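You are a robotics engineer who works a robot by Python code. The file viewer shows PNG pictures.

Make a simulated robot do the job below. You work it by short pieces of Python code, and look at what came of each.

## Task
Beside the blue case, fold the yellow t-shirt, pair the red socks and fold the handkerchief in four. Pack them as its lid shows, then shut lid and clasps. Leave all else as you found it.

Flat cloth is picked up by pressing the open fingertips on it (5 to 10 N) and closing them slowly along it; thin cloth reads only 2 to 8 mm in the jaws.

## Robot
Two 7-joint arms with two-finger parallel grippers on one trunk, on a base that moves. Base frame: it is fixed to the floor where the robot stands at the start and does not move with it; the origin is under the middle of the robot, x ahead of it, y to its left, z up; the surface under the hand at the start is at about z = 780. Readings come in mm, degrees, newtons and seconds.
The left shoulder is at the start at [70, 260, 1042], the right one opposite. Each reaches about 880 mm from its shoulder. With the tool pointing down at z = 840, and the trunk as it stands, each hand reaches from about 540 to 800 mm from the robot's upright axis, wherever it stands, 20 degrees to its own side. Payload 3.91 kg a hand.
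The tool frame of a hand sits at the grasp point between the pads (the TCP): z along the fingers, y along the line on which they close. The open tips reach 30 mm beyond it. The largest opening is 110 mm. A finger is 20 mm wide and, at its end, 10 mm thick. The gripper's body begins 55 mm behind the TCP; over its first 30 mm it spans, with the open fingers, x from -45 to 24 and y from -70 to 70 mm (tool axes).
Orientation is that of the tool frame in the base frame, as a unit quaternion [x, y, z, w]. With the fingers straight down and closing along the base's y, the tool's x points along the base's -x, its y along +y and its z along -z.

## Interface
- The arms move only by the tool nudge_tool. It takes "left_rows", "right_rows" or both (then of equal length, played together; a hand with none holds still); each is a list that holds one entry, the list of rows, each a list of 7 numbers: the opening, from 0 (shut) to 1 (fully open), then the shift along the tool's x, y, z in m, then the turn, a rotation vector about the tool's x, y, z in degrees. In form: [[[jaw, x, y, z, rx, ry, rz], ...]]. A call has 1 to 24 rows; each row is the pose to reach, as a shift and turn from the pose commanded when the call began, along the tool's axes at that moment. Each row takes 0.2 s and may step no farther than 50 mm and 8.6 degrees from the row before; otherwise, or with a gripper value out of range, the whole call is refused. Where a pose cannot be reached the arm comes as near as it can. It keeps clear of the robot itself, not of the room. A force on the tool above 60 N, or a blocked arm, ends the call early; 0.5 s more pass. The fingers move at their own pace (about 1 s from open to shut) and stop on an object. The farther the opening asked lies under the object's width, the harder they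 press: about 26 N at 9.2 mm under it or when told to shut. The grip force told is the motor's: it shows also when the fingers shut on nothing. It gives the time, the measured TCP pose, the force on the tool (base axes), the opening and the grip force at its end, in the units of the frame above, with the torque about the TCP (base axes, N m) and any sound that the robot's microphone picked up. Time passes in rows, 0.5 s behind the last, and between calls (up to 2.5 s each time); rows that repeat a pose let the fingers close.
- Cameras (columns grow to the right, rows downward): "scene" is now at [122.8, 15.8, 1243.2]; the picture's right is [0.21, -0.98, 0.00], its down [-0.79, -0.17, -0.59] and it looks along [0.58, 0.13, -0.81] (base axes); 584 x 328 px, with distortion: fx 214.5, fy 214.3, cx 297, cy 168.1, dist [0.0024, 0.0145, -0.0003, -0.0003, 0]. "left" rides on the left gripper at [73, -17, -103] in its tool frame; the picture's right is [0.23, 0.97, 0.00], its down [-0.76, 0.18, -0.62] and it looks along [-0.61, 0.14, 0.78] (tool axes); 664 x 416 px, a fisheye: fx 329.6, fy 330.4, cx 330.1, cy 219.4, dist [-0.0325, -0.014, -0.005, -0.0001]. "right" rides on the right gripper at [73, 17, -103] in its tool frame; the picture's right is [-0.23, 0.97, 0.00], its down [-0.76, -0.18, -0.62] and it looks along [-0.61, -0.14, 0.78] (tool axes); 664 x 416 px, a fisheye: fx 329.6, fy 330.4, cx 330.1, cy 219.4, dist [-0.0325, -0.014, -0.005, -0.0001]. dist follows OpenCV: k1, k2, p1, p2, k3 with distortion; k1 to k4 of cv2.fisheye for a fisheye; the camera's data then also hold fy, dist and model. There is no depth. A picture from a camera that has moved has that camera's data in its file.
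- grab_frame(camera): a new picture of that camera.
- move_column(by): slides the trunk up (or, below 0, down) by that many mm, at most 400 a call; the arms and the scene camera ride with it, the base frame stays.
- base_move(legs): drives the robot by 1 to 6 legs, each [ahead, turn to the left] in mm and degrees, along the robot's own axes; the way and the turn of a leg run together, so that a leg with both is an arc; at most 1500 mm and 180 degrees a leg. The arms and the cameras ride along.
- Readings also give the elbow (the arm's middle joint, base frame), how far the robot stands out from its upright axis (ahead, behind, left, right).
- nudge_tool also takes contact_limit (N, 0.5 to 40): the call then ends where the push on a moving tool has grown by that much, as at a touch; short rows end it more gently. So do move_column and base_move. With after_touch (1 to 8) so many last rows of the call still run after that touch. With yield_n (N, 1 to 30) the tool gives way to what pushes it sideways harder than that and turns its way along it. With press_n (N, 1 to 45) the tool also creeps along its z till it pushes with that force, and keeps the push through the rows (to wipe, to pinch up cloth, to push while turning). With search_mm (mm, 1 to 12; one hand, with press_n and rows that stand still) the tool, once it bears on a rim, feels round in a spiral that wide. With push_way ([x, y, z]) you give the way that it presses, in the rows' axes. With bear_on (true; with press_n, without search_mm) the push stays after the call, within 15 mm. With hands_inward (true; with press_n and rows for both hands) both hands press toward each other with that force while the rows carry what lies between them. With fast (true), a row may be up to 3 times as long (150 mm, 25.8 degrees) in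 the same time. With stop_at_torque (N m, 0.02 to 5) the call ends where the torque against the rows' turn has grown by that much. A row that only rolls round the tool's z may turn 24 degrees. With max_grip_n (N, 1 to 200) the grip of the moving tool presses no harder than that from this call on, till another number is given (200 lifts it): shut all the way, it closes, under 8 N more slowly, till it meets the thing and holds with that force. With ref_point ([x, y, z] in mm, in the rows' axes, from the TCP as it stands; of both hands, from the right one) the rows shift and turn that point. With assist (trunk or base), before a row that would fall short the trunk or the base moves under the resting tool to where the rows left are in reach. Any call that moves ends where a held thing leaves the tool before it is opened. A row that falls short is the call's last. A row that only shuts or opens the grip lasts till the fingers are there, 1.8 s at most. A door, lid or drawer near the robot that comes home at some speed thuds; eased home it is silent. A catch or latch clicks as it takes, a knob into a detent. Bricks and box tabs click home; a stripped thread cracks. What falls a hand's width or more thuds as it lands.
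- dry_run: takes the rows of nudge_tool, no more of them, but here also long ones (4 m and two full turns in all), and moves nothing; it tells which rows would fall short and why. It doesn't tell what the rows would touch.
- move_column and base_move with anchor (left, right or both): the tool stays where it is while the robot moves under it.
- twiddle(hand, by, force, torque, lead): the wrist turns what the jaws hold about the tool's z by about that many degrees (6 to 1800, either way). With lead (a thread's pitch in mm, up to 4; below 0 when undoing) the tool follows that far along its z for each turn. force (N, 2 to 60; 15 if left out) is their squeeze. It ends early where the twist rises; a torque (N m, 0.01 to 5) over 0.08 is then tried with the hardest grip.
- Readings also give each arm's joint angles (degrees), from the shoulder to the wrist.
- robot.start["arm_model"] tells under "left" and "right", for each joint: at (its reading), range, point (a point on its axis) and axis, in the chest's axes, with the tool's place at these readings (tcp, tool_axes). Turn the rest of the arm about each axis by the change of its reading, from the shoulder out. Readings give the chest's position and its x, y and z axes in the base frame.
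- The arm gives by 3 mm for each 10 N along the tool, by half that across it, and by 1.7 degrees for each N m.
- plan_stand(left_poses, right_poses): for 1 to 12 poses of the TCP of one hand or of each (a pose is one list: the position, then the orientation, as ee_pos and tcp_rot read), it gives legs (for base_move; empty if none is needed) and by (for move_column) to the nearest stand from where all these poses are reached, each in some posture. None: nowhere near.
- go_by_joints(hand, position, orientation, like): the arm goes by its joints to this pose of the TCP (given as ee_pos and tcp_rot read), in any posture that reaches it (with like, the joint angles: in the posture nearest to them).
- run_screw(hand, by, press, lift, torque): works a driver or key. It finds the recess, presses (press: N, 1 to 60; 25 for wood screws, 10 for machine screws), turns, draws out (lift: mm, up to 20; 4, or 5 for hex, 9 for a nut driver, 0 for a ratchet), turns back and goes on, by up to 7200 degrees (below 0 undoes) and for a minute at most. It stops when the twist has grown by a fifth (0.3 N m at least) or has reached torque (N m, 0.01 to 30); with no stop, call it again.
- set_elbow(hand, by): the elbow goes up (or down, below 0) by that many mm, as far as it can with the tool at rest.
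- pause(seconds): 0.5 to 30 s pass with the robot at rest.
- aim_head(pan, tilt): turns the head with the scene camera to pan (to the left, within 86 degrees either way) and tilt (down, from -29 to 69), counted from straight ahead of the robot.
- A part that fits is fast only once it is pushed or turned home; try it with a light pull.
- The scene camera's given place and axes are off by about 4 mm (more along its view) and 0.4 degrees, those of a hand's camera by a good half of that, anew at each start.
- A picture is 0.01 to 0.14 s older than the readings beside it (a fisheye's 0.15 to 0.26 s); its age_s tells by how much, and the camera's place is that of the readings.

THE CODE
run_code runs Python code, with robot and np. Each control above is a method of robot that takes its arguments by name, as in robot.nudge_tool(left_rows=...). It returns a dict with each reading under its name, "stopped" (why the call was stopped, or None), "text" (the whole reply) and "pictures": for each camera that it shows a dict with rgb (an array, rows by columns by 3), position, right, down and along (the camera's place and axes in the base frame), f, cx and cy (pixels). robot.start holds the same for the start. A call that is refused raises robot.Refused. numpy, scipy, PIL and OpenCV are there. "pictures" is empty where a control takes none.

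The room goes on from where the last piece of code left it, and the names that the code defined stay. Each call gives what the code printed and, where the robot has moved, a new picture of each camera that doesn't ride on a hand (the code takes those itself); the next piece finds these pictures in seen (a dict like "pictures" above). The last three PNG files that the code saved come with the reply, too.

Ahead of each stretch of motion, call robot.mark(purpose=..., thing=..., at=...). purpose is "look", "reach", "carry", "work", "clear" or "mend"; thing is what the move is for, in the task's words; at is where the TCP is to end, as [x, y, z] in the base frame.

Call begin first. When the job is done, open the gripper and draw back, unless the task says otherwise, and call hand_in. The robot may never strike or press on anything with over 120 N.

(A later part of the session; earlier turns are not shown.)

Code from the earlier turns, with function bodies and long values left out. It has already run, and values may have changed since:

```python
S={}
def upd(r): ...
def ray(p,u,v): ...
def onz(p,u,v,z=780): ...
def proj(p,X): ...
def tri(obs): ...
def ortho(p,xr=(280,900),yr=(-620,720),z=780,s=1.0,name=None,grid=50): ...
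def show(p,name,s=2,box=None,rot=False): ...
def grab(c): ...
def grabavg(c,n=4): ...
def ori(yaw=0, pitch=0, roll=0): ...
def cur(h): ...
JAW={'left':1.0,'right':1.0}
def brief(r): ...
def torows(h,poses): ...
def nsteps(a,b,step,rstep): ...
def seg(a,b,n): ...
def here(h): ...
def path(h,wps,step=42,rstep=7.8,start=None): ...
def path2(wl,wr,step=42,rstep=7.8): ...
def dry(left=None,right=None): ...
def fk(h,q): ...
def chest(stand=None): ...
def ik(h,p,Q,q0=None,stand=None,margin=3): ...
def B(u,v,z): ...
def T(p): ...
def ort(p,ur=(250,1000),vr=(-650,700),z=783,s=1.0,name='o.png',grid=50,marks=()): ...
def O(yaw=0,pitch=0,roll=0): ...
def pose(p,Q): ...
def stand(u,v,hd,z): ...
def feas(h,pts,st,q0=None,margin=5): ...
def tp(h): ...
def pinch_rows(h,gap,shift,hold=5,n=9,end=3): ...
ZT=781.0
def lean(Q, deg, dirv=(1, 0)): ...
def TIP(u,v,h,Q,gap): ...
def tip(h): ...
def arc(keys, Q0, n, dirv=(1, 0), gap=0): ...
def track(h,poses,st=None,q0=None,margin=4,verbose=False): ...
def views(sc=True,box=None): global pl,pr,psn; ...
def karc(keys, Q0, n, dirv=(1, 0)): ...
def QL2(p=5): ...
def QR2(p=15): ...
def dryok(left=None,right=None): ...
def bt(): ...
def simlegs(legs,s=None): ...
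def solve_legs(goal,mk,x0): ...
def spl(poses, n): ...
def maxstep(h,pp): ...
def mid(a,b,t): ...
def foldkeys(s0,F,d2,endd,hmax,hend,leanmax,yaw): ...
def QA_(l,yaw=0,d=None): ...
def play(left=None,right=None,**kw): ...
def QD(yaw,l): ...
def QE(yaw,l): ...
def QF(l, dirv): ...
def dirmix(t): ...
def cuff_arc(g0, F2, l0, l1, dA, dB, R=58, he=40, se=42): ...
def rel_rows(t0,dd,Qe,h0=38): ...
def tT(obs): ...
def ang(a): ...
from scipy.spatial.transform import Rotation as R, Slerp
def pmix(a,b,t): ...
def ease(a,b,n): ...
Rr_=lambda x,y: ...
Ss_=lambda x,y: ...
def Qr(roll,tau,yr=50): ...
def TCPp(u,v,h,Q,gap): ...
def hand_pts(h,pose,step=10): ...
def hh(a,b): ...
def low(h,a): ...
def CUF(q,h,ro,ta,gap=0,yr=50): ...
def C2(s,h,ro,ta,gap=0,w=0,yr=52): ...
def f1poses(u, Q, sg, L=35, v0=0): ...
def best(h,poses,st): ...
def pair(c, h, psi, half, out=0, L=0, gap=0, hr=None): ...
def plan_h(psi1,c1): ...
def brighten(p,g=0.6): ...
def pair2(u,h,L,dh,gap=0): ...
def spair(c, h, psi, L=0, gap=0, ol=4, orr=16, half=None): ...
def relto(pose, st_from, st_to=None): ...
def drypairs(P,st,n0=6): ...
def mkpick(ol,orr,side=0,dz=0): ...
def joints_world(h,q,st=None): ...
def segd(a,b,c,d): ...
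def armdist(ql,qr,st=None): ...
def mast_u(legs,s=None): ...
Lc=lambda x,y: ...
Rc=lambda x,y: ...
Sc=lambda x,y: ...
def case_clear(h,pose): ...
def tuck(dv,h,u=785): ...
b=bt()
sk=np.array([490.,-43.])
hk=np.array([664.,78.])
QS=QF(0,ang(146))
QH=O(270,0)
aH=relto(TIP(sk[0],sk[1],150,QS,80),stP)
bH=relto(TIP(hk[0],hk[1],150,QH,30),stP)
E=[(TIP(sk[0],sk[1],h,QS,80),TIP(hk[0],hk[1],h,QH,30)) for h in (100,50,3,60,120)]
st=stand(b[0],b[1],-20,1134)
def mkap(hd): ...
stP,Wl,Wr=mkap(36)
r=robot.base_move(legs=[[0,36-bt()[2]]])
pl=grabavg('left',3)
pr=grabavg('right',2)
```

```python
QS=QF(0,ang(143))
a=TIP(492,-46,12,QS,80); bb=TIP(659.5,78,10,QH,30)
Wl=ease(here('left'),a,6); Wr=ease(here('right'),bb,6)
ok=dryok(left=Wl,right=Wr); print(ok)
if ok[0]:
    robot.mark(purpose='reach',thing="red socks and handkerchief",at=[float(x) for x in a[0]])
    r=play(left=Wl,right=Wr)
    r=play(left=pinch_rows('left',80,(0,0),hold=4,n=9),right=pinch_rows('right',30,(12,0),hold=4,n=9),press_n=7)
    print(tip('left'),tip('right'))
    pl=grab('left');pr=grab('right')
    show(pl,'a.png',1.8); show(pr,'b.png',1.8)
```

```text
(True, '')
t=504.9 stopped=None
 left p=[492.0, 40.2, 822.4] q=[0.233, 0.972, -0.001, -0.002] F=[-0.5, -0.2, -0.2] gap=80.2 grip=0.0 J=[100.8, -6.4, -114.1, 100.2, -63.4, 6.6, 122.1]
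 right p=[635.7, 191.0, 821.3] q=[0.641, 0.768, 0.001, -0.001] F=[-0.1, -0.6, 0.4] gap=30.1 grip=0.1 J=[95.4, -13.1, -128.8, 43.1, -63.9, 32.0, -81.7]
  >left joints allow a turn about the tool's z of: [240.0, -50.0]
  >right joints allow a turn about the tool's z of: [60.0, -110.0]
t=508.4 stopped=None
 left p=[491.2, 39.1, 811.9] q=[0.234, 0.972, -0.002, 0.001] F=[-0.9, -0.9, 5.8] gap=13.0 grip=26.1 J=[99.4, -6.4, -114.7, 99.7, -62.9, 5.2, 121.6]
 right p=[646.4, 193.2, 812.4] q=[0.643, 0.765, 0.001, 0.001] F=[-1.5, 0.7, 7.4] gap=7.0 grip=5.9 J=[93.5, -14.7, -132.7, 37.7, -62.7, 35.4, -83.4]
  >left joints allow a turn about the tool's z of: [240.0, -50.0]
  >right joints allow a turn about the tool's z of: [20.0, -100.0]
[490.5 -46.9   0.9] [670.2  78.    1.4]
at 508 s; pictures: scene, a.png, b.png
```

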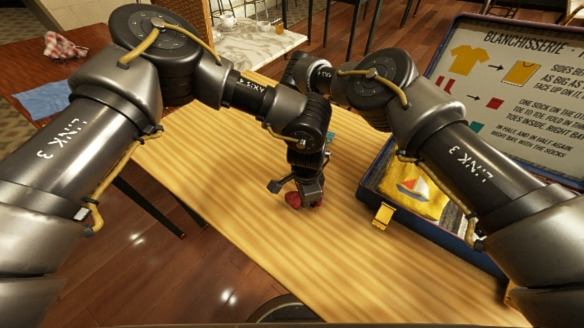

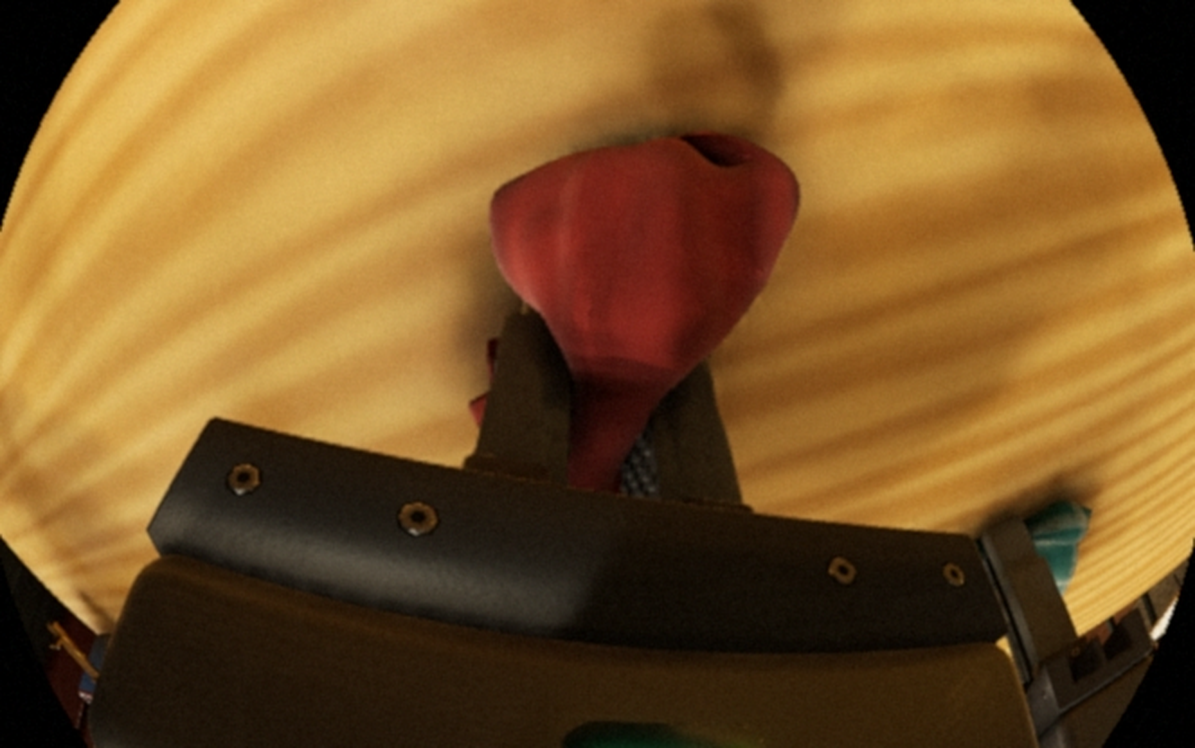

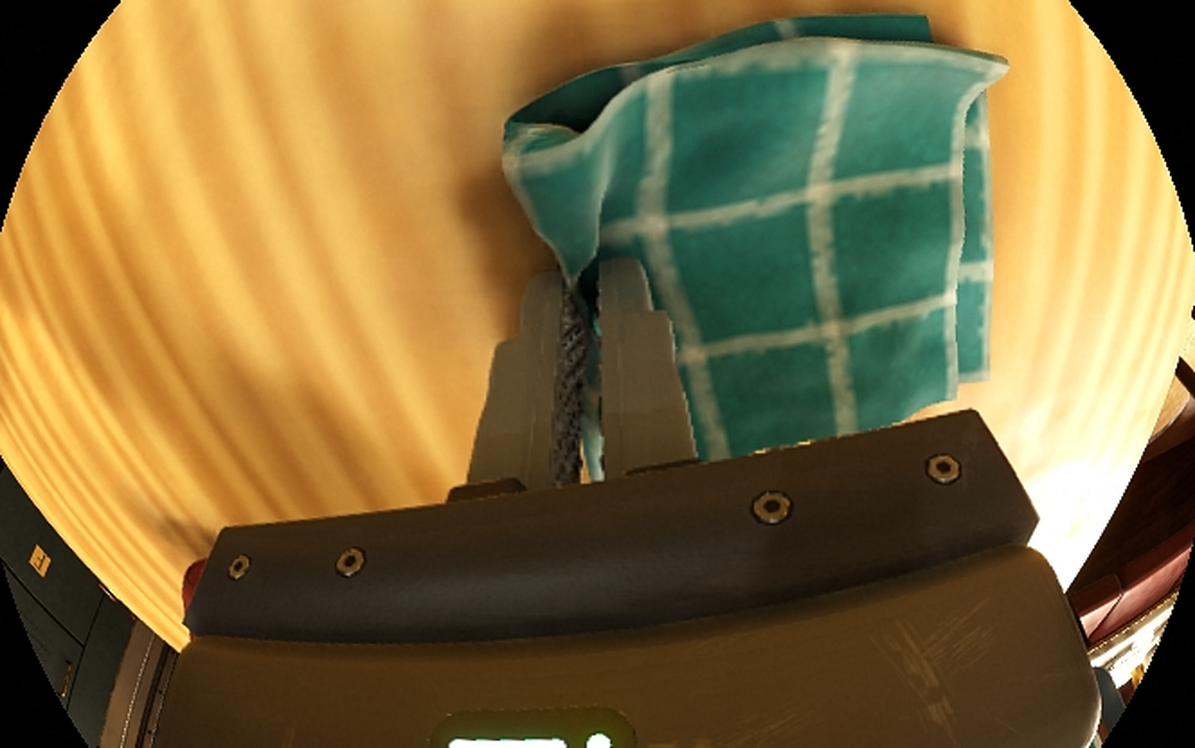

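```python
b=bt(); stB=(b[0],b[1],-15.5)
aW=relto(TIP(650,-497,150,O(-90,0),0),stB); bW=relto(TIP(490,-560,225,O(250,0),0),stB)
print(T(aW[0]),T(bW[0]))
hl,hr=here('left'),here('right')
L1=[hl,TIP(490,-46,50,QS,0),TIP(485,-36,105,QS,0),TIP(482,-28,135,QS,0)]
R1=[hr,TIP(678,76,55,QH,0),TIP(690,62,125,QH,0),TIP(690,30,175,O(272,0),0)]
Wl=spl(L1,7); Wr=spl(R1,7)
ok=dryok(left=Wl,right=Wr); print(ok)
if ok[0]:
    robot.mark(purpose='carry',thing="red socks and handkerchief",at=[float(x) for x in B(650,-497,ZT+180)])
    r=play(left=Wl,right=Wr)
    pl=grab('left');pr=grab('right');ps=grabavg('scene',3)
    show(pl,'a.png',1.8); show(pr,'b.png',1.8); show(ps,'c.png',6,(240,60,420,220))
```

```text
[618.   -8.9 961. ] [ 569.5 -173.8 1036. ]
(True, '')
t=510.5 stopped=None
 left p=[480.7, 57.5, 942.9] q=[0.234, 0.972, 0.0, -0.003] F=[-0.1, 0.2, -0.3] gap=12.9 grip=25.7 J=[113.7, -0.5, -105.0, 105.8, -69.1, 19.0, 122.9]
 right p=[675.6, 149.9, 982.1] q=[0.628, 0.778, -0.002, 0.0] F=[0.0, 0.0, 0.1] gap=1.8 grip=25.9 J=[113.7, -3.9, -125.0, 56.1, -72.7, 39.9, -86.9]
  >left joints allow a turn about the tool's z of: [310.0, -50.0]
  >right joints allow a turn about the tool's z of: [260.0, -100.0]
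at 511 s; pictures: scene, a.png, b.png, c.png
```

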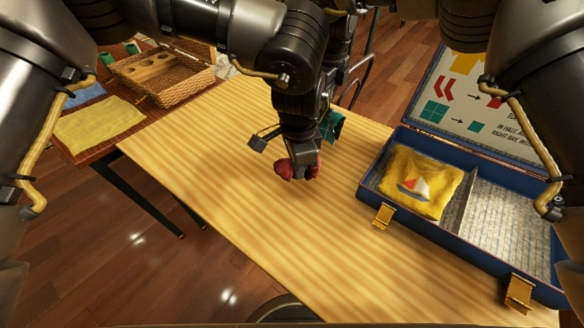

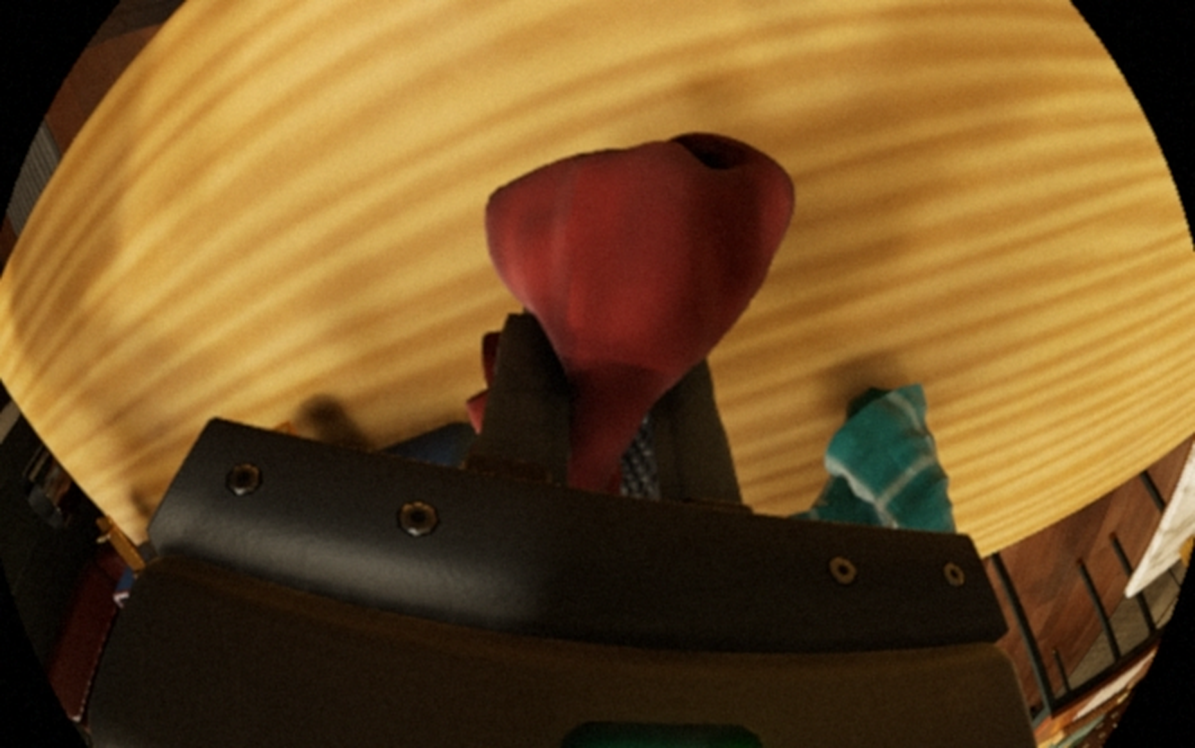

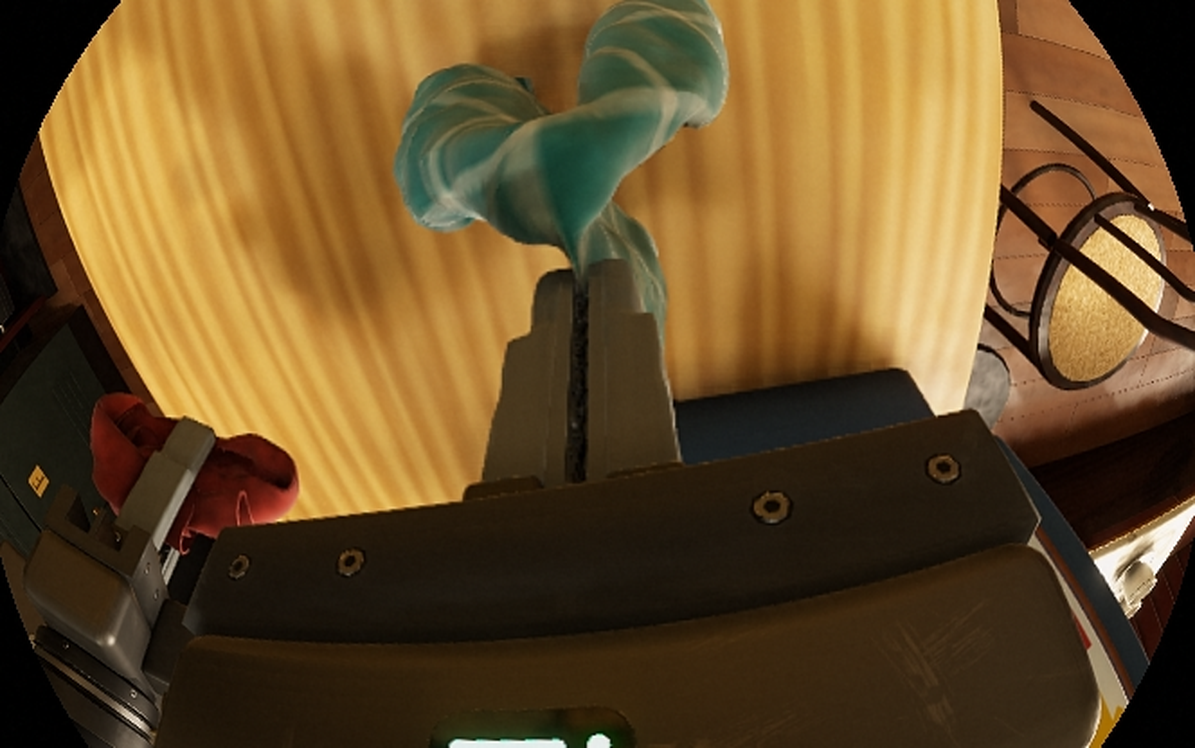

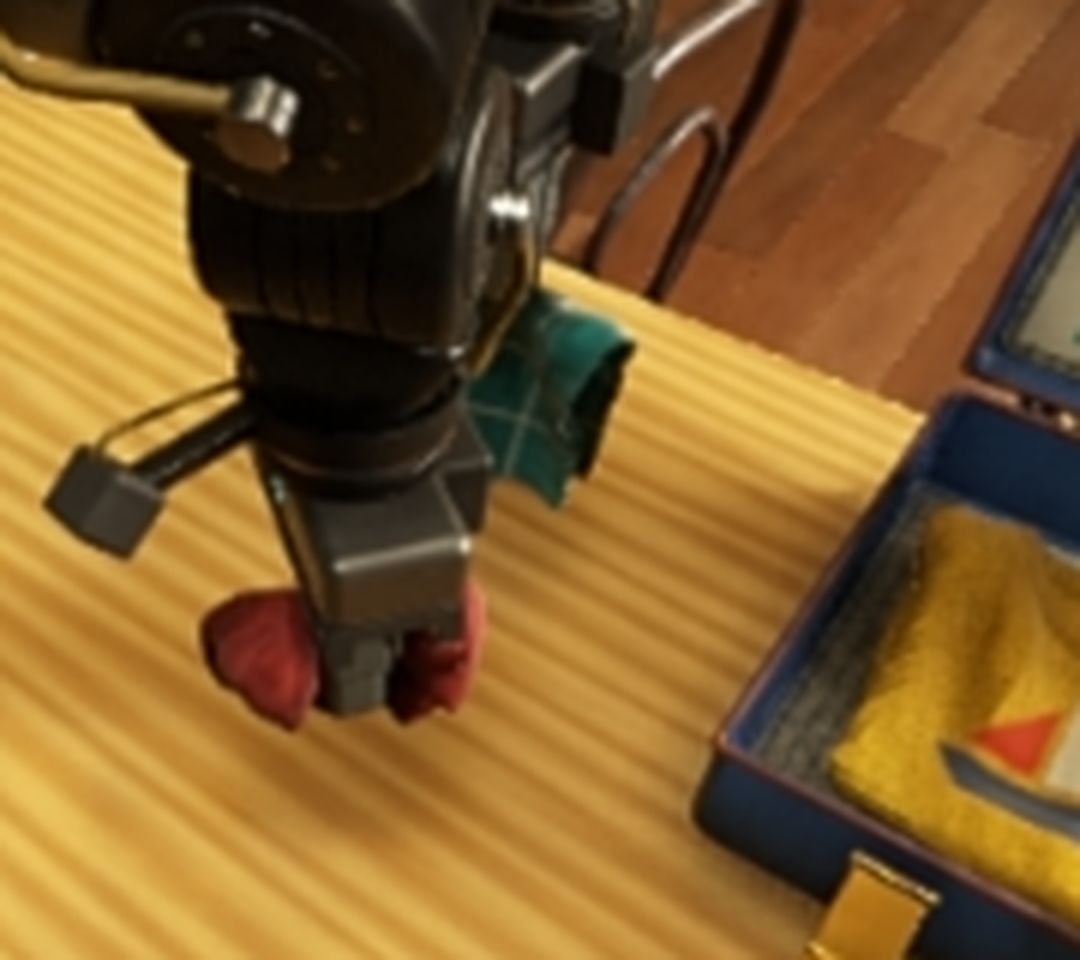

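```python
pl=grabavg('left',3);pr=grabavg('right',3);ps=grabavg('scene',6)
show(brighten(pl,.8),'a.png',7,(420,190,560,320)); show(brighten(pr,.8),'b.png',5,(200,0,420,200)); show(brighten(ps,.7),'c.png',16,(305,95,360,155))
```

```text
at 511 s; pictures: a.png, b.png, c.png
```

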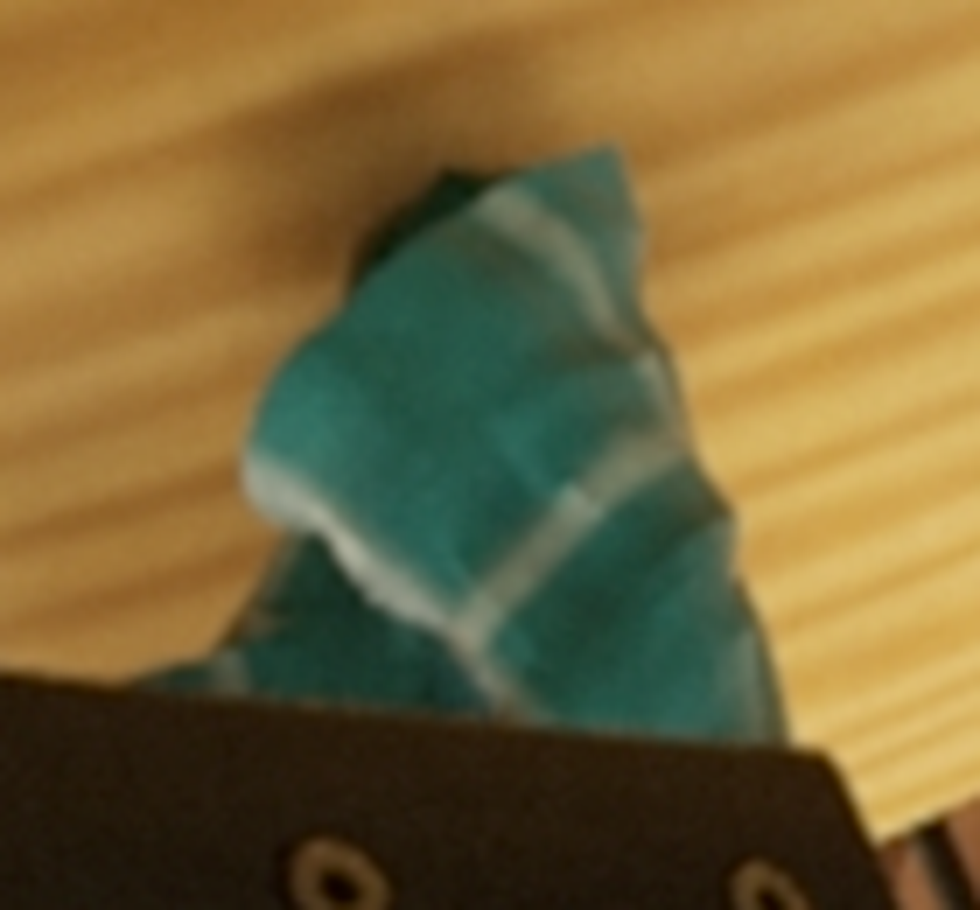

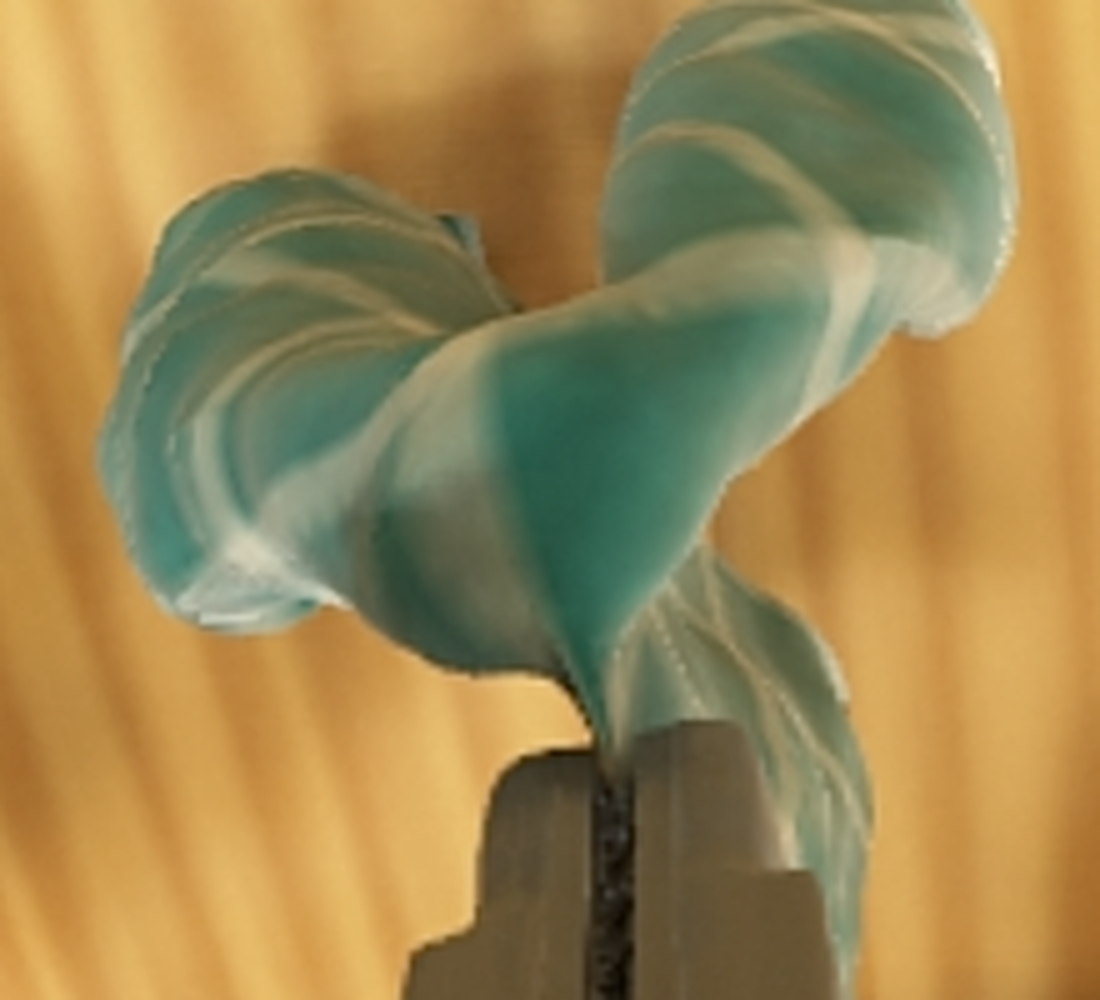

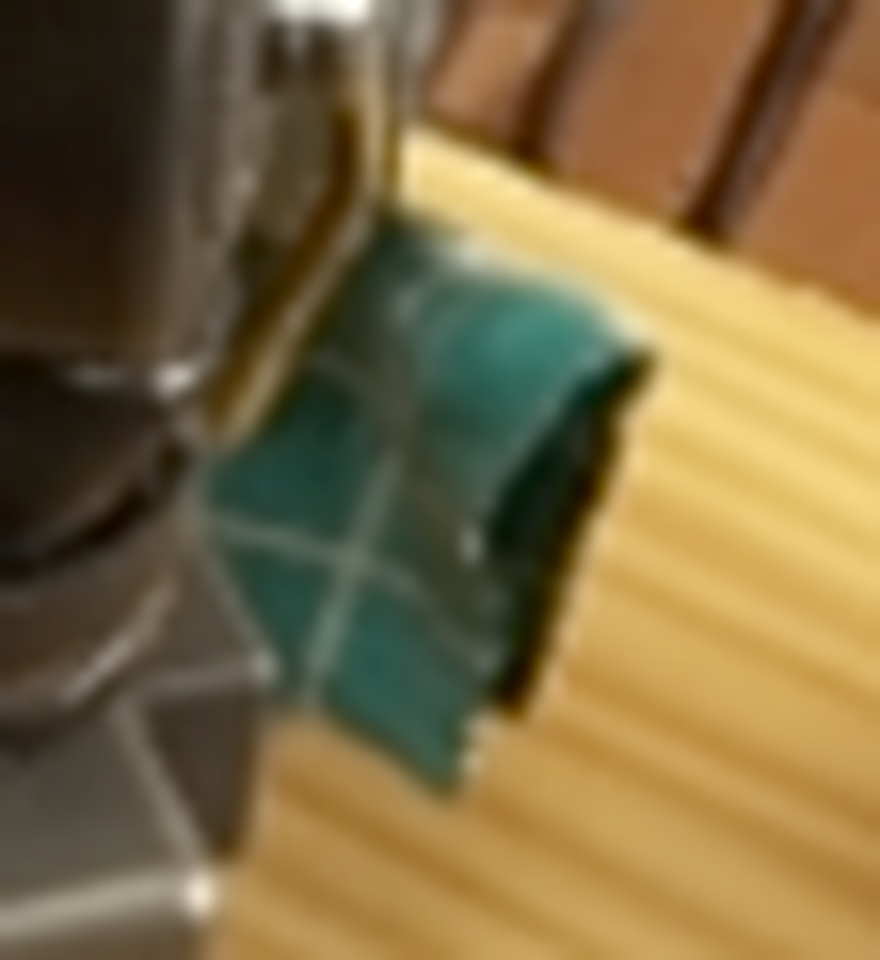

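```python
views()
print(bt(), tip('left'), tip('right'), S['left_finger_gap'], S['right_finger_gap'], S['left_joint angles'], S['right_joint angles'])
print(S.get('chest position'), [k for k in S.keys()])
```

```text
[ 134.7 -285.6   36.6] [483.2 -26.8 131.9] [691.3  30.2 171.1] 12.9 1.8 [113.7, -0.5, -105.0, 105.8, -69.1, 19.0, 122.9] [113.7, -3.9, -125.0, 56.1, -72.7, 39.9, -86.9]
[180.0, -256.3, 1130.9] ['stopped', 'clock', 'left_ee_pos', 'left_tcp_rot', 'left_contact_force', 'left_ft_torque', 'left_finger_gap', 'left_gripper_force', 'left_joint angles', 'left_elbow', 'right_ee_pos', 'right_tcp_rot', 'right_contact_force', 'right_ft_torque', 'right_finger_gap', 'right_gripper_force', 'right_joint angles', 'right_elbow', 'trunk travel left (down, up)', 'robot x, y, heading', 'stands out', 'chest position', 'chest axes', 'head pan, tilt', 'arm_model', "right joints allow a turn about the tool's z of", "left joints allow a turn about the tool's z of", 'left_mean force', 'right_mean force', 'left hand out of reach, approached as far as the arm can', 'right hand out of reach, approached as far as the arm can']
at 511 s; pictures: left.png, right.png, scene.png
```

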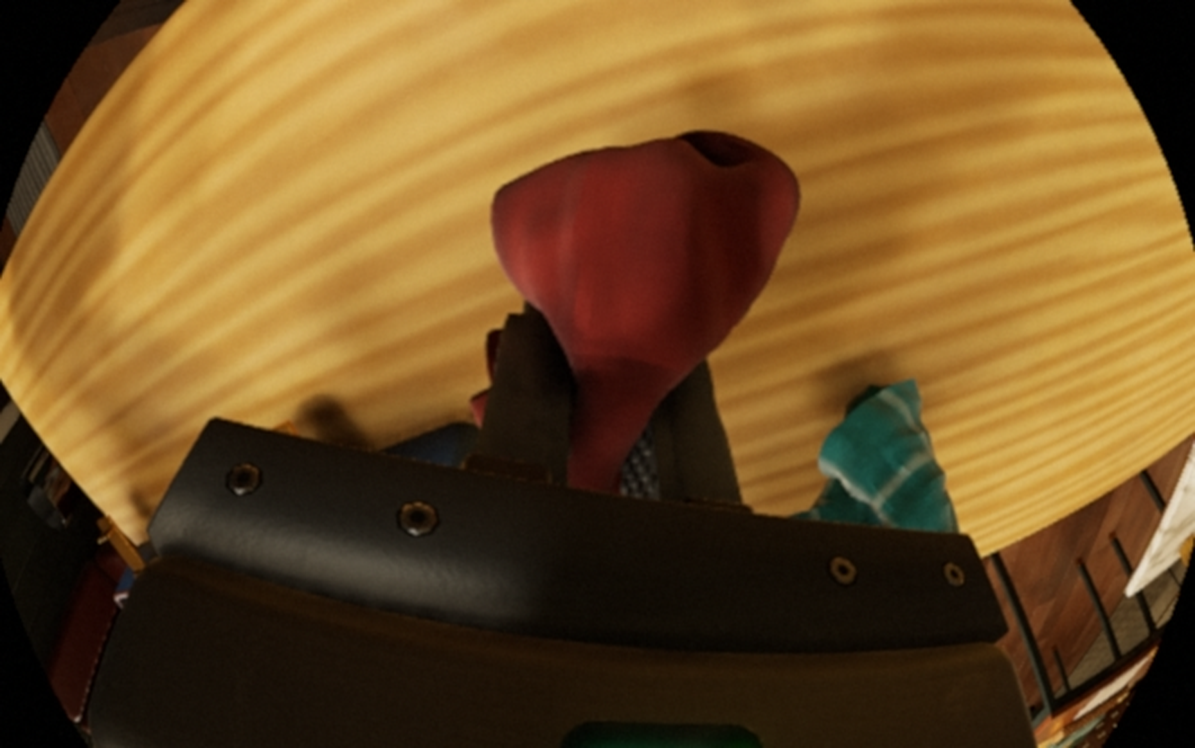

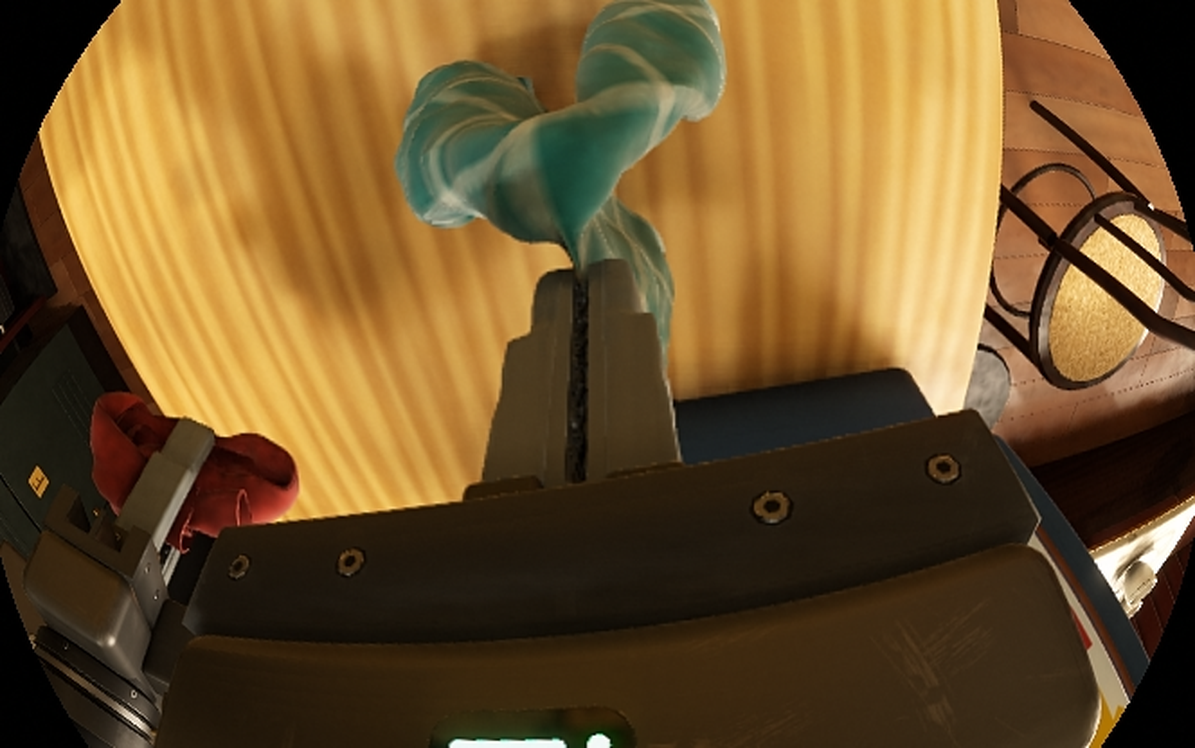

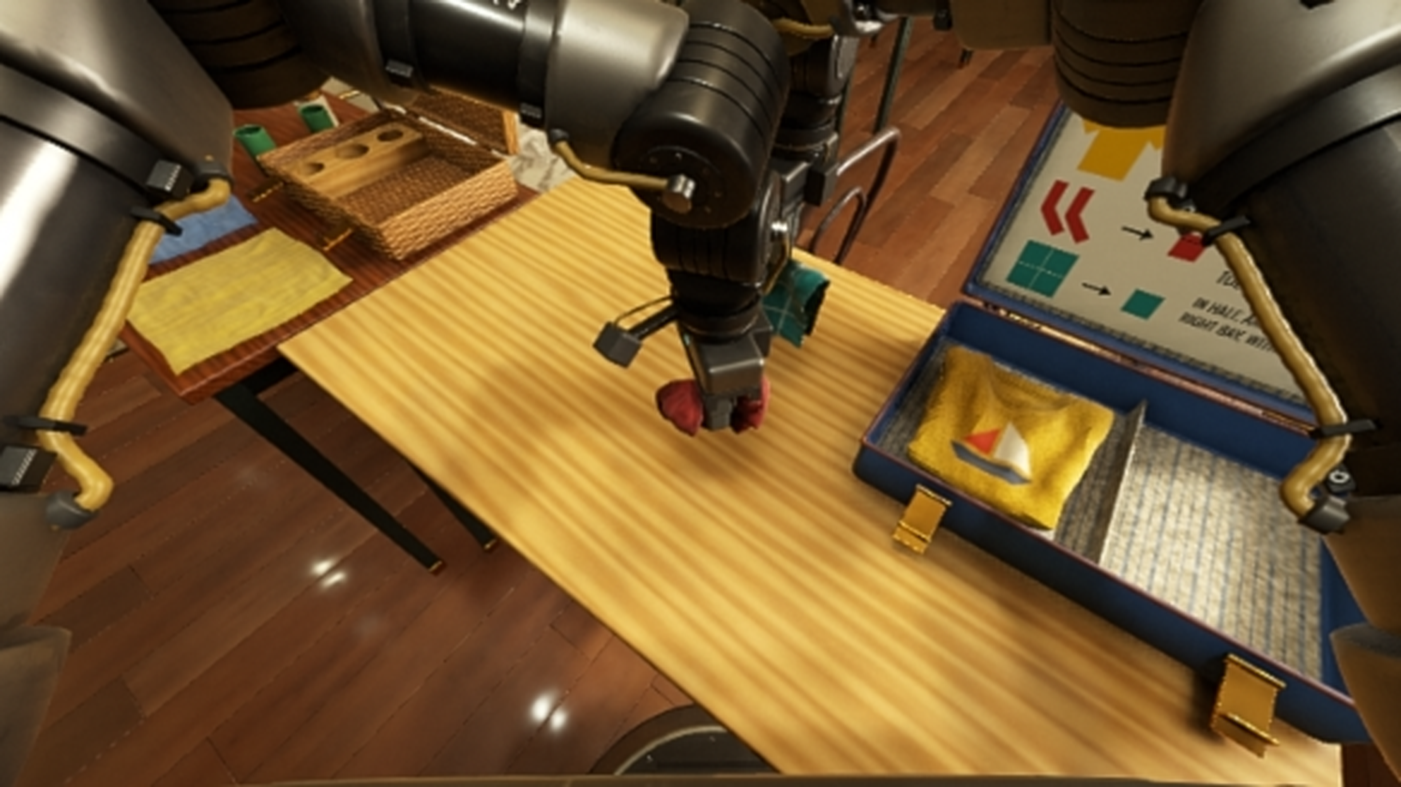

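```python
def RL(u,h,L,gap=0,v=-497,yaw=270): return TIP(u,v,h,lean(O(yaw,0),L,(-1,0)),gap)
lay=[RL(800,235,20),RL(862,160,33),RL(800,128,35),RL(750,95,35),RL(712,58,26),RL(675,26,12),RL(640,18,6)]
for p in lay: print(case_clear('right',p),end=' ')
print()
b=bt()
socks={'a':[TIP(825,-497,150,lean(O(-90,0),20,(-1,0)),13),TIP(835,-497,8,lean(O(-90,0),18,(-1,0)),50)],
       'b':[TIP(815,-497,150,lean(O(-45,0),12,(-1,0)),13),TIP(825,-497,8,lean(O(-45,0),10,(-1,0)),60)],
       'c':[TIP(815,-490,150,lean(O(-30,0),12,(-1,0)),13),TIP(825,-490,8,lean(O(-30,0),8,(-1,0)),60)]}
for k in socks: print(k,[case_clear('left',p) for p in socks[k]])
for z in (1131,1080):
  for hd in (-8,-12,-16,-20,-24,-28):
    st=stand(b[0],b[1],hd,z)
    print(z,hd,track('right',lay,st)[0],{k:track('left',socks[k],st)[0] for k in socks})
```

```text
(173, 251, 118) (79, 212, 39) (90, 140, 89) (66, 80, 128) (30, 43, 163) (15, 25, 165) (18, 25, 185) 
a [(86, 199, 65), (13, 150, 18)]
b [(88, 210, 57), (15, 141, 2)]
c [(89, 208, 63), (21, 134, 5)]
1131 -8 [0, 0, 0, 0, 0, 0, 0] {'a': [70, 63], 'b': [84, 96], 'c': [78, 96]}
1131 -12 [0, 0, 0, 0, 0, 0, 0] {'a': [45, 28], 'b': [57, 70], 'c': [52, 68]}
1131 -16 [0, 0, 0, 0, 0, 0, 0] {'a': [20, 32], 'b': [30, 42], 'c': [24, 40]}
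1131 -20 [0, 0, 0, 0, 0, 0, 0] {'a': [0, 5], 'b': [5, 17], 'c': [0, 18]}
1131 -24 [5, 1, 0, 0, 0, 0, 0] {'a': [0, 0], 'b': [0, 0], 'c': [0, 1]}
1131 -28 [32, 28, 0, 0, 0, 0, 0] {'a': [0, 0], 'b': [0, 0], 'c': [0, 0]}
1080 -8 [0, 0, 0, 0, 0, 0, 0] {'a': [75, 66], 'b': [88, 93], 'c': [82, 92]}
1080 -12 [0, 0, 0, 0, 0, 0, 0] {'a': [50, 54], 'b': [61, 66], 'c': [56, 64]}
1080 -16 [0, 0, 0, 0, 0, 0, 0] {'a': [24, 28], 'b': [34, 38], 'c': [28, 36]}
1080 -20 [0, 0, 0, 0, 0, 0, 0] {'a': [0, 1], 'b': [11, 13], 'c': [6, 15]}
1080 -24 [12, 5, 0, 0, 0, 0, 0] {'a': [0, 0], 'b': [0, 0], 'c': [0, 0]}
1080 -28 [39, 32, 0, 0, 0, 0, 0] {'a': [0, 0], 'b': [0, 0], 'c': [0, 0]}
at 511 s; pictures: none, as the robot has not moved
```

```python
b=bt(); stB=(b[0],b[1],-22)
rW=RL(800,235,20); lW=TIP(620,-200,190,O(-90,0),0)
aW=relto(lW,stB); bW=relto(rW,stB)
Lp=ease(here('left'),aW,11); Rp=ease(here('right'),bW,11)
print(T(aW[0]),T(bW[0]),JAW,[round(hh(x,y)) for x,y in zip(Lp,Rp)])
ok=dryok(Lp,Rp); print(ok, mast_u([[0,-58.6]]))
if ok[0]:
    robot.mark(purpose='carry',thing='handkerchief and red socks',at=[round(float(x)) for x in bW[0]])
    play(Lp,Rp)
    views()
```

```text
[ 314.5  173.2 1001. ] [ 656.4  163.3 1044.2] {'left': np.float64(0.0), 'right': np.float64(0.0)} [68, 77, 84, 96, 113, 133, 155, 160, 165, 171, 177]
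(True, '') (160, [array([ 135., -286.,  -22.])])
t=514.3 stopped=None
 left p=[279.3, 223.7, 1000.7] q=[0.185, 0.983, 0.003, 0.0] F=[-0.1, -0.2, -0.4] gap=12.8 grip=26.5 J=[128.2, 39.0, -114.0, 129.9, -72.3, 22.8, 110.4]
 right p=[618.6, 274.5, 1043.8] q=[0.183, 0.967, 0.173, 0.032] F=[-0.2, 0.1, -0.4] gap=1.9 grip=25.6 J=[118.4, -15.8, -129.5, 47.6, -53.7, 36.7, -127.0]
  >left joints allow a turn about the tool's z of: [280.0, -60.0]
  >right joints allow a turn about the tool's z of: [330.0, -60.0]
at 516 s; pictures: scene, left.png, right.png, scene.png
```

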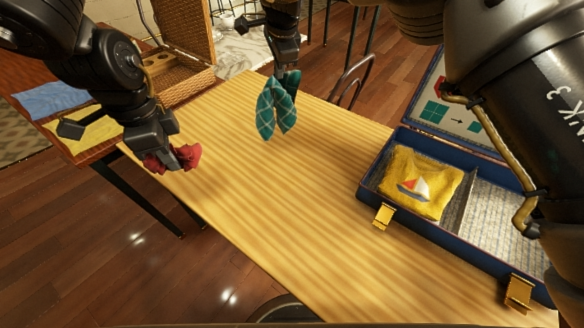

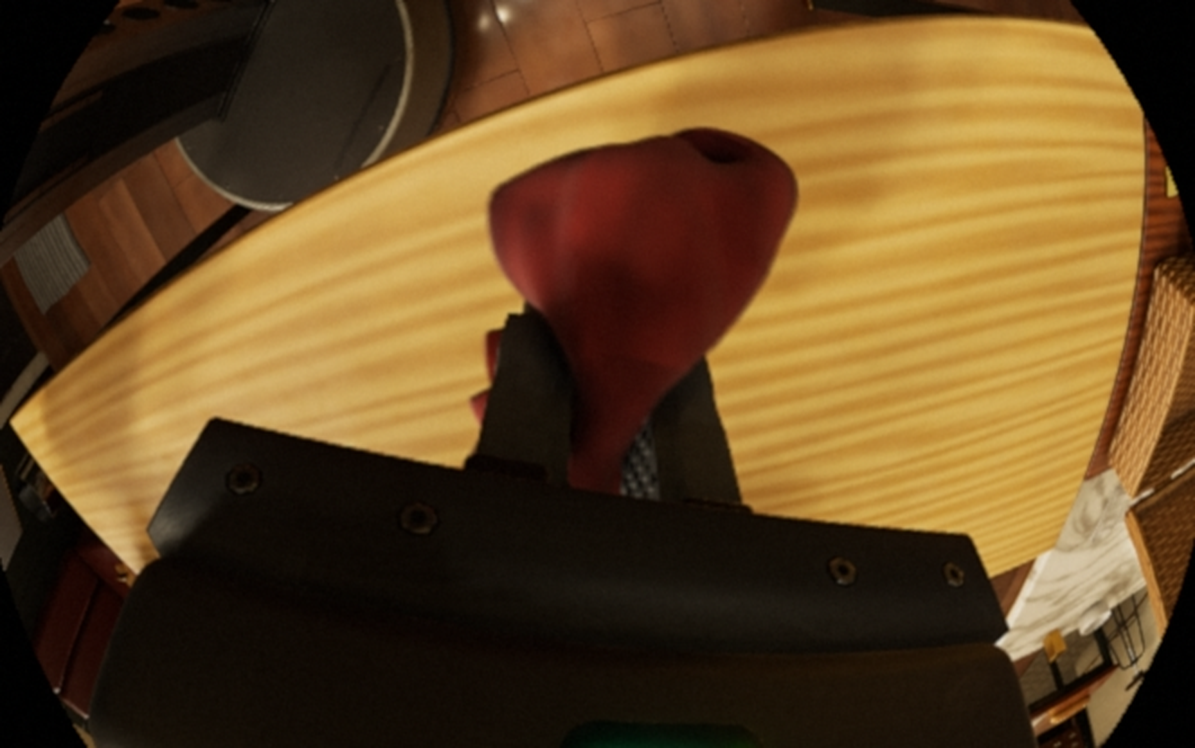

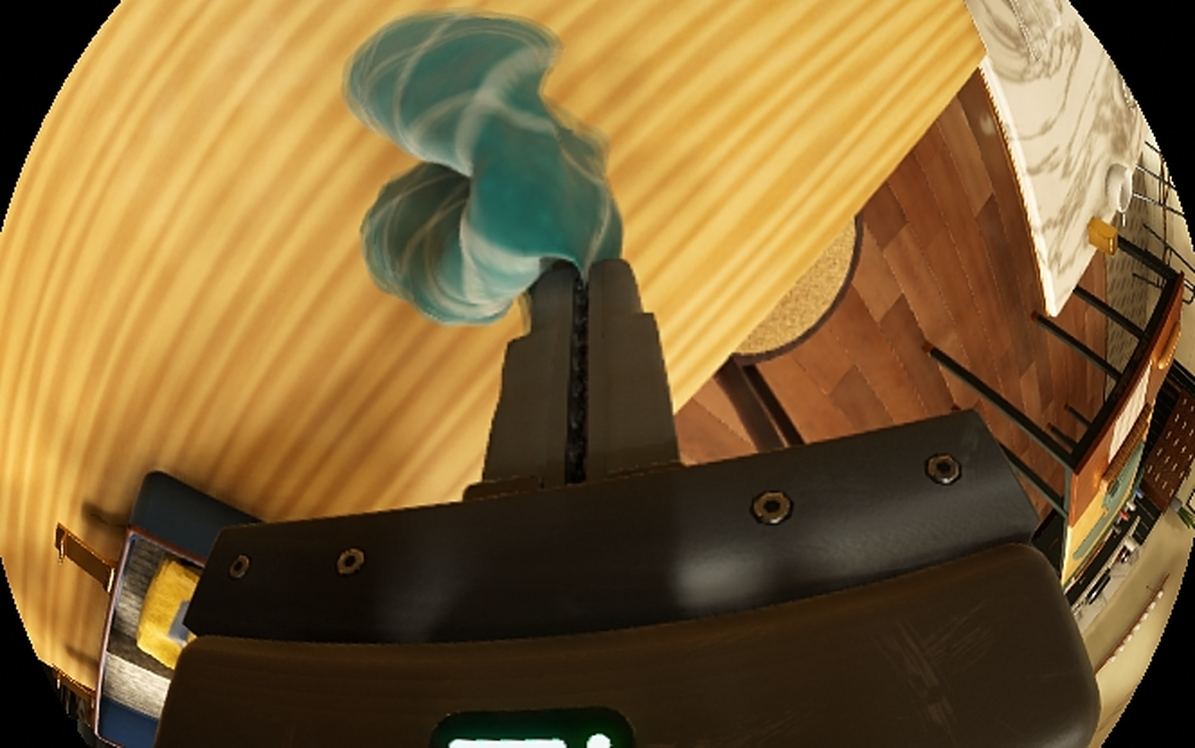

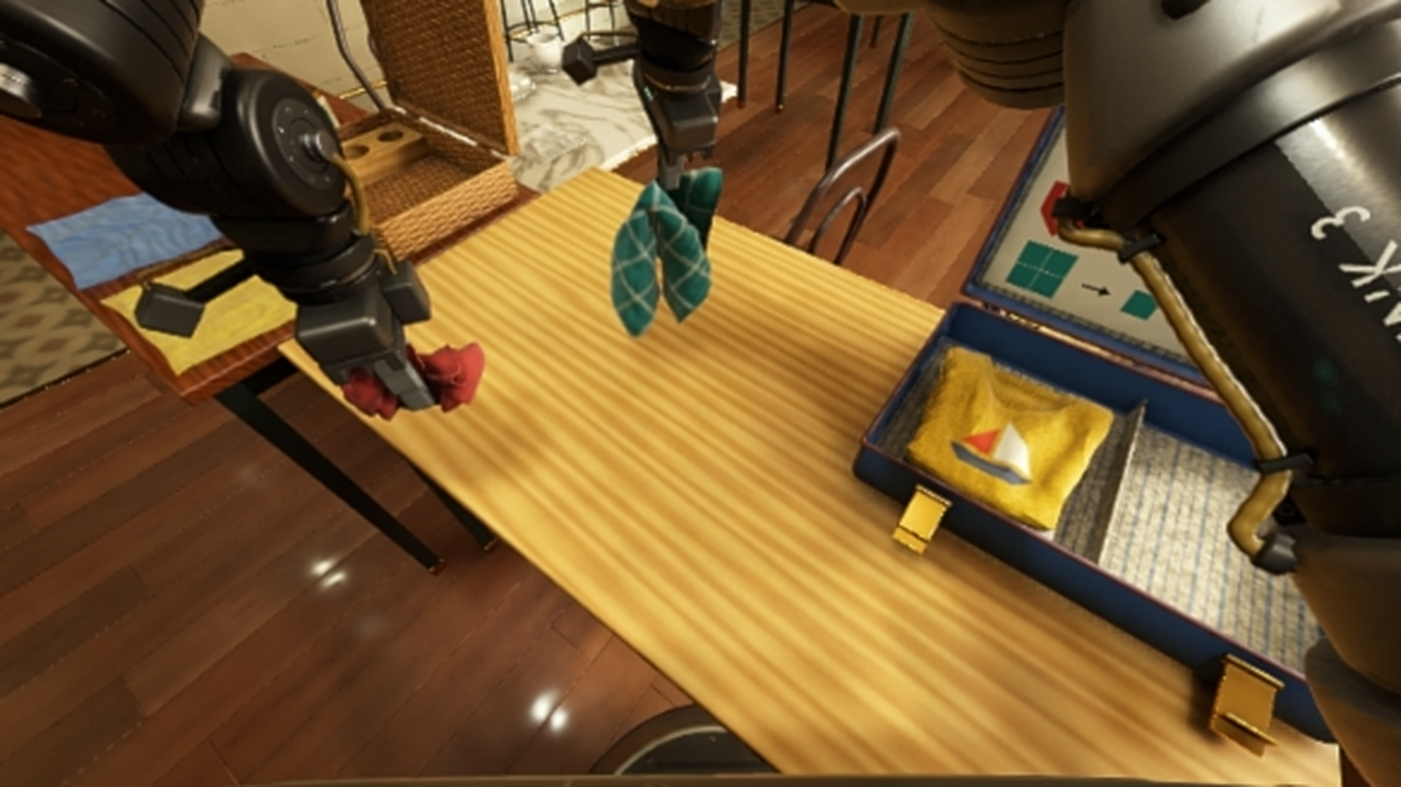

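```python
psn=grabavg('scene',8); pr=grabavg('right',3)
show(brighten(psn,0.75) if callable(brighten) else psn,'scene.png',10,box=(235,50,325,150))
show(pr,'right.png',4,box=(170,0,380,200))
print(tip('right'))
print(T(psn['position'])-[0,0,ZT],T(pr['position'])-[0,0,ZT])
```

```text
[662.3 171.8 234.7]
[ 233.4 -208.7  553.7] [584.1 184.4 365.7]
at 516 s; pictures: scene.png, right.png
```

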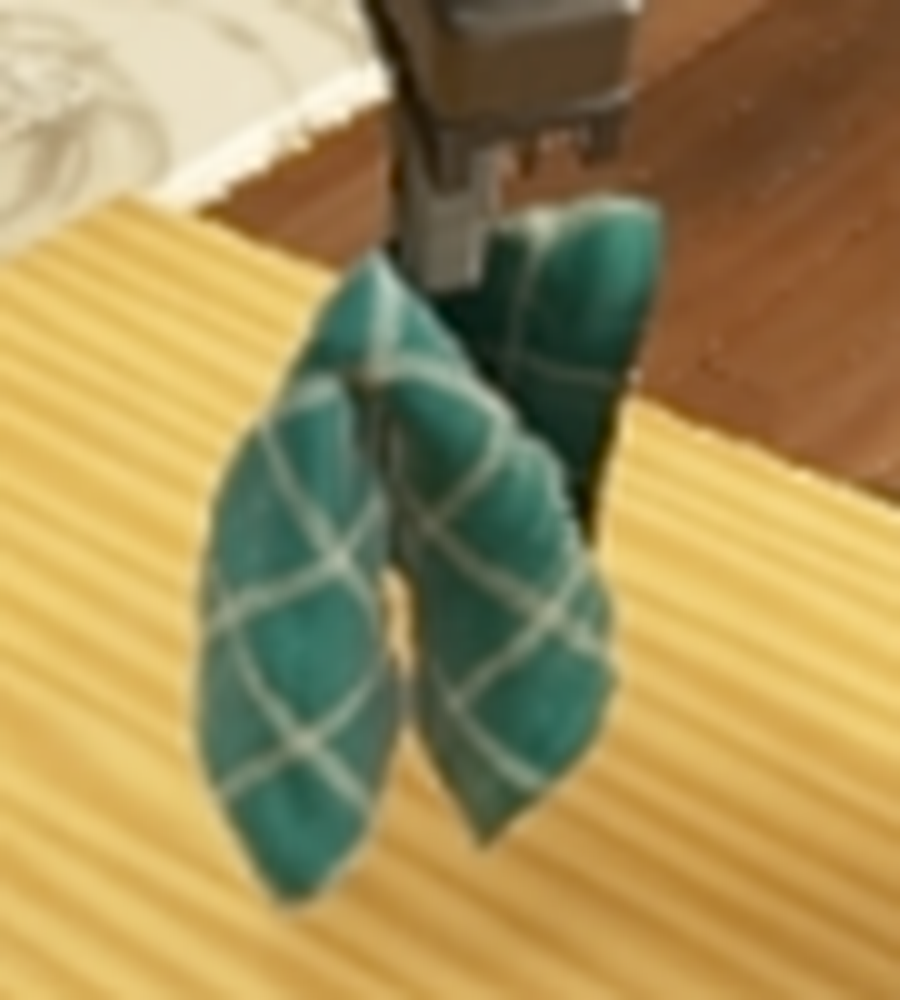

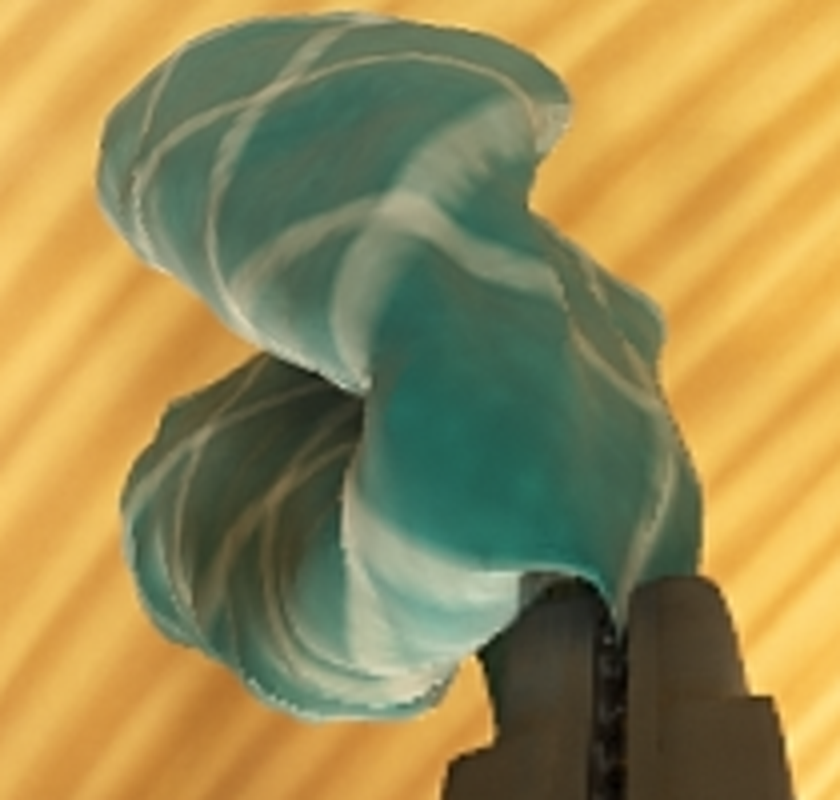

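```python
def fin(p):  # base point -> offsets from right tip in the table frame after the turn
    d=T(p)-[0,0,ZT]-tip('right'); return np.round(R.from_euler('z',-22-bt()[2],degrees=True).apply(d))
sc=lambda x,y:(psn,235+x/10-.5,50+y/10-.5); rc=lambda x,y:(pr,170+x/4-.5,y/4-.5)
for nm,a,c in [('centre',(370,385),(365,390)),('farcross',(262,420),(385,205)),('nearcorner',(500,415),(400,680)),('bump',(378,255),(520,575))]:
    X,e=tri([sc(*a),rc(*c)]); print(nm,fin(X),e)
for nm,a in [('tipL',(290,905)),('tipN',(490,845)),('crestR',(650,205))]:
    d=ray(*sc(*a)); tp=B(*tip('right')[:2],tip('right')[2]+ZT)
    print(nm,[(fin(psn['position']+d*t),round(np.linalg.norm(psn['position']+d*t-tp))) for t in range(600,760,30)])
```

```text
centre [-19.  35. -16.] [array([-1.4,  0.5]), array([1.9, 8.5])]
farcross [ -9.  59. -25.] [array([ 0.4, -0.1]), array([-0.4, -2.3])]
nearcorner [-25.  -4. -29.] [array([-0.2,  0.1]), array([0.4, 1.1])]
bump [-13.  24.  18.] [array([-0.2,  0.2]), array([0.6, 1.8])]
tipL [(array([-123.,   95.,  -98.]), 183), (array([-101.,   91., -118.]), 181), (array([ -80.,   88., -139.]), 183), (array([ -59.,   84., -160.]), 190), (array([ -37.,   81., -181.]), 201), (array([ -16.,   77., -202.]), 216)]
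tipN [(array([-129.,   39.,  -90.]), 161), (array([-108.,   32., -110.]), 157), (array([ -87.,   26., -131.]), 159), (array([ -66.,   19., -151.]), 166), (array([ -45.,   13., -172.]), 178), (array([ -24.,    6., -192.]), 194)]
crestR [(array([-57., -37.,  42.]), 80), (array([-33., -47.,  28.]), 64), (array([ -8., -58.,  14.]), 60), (array([ 16., -68.,   0.]), 70), (array([ 41., -78., -14.]), 89), (array([ 66., -88., -28.]), 113)]
at 516 s; pictures: none, as the robot has not moved
```

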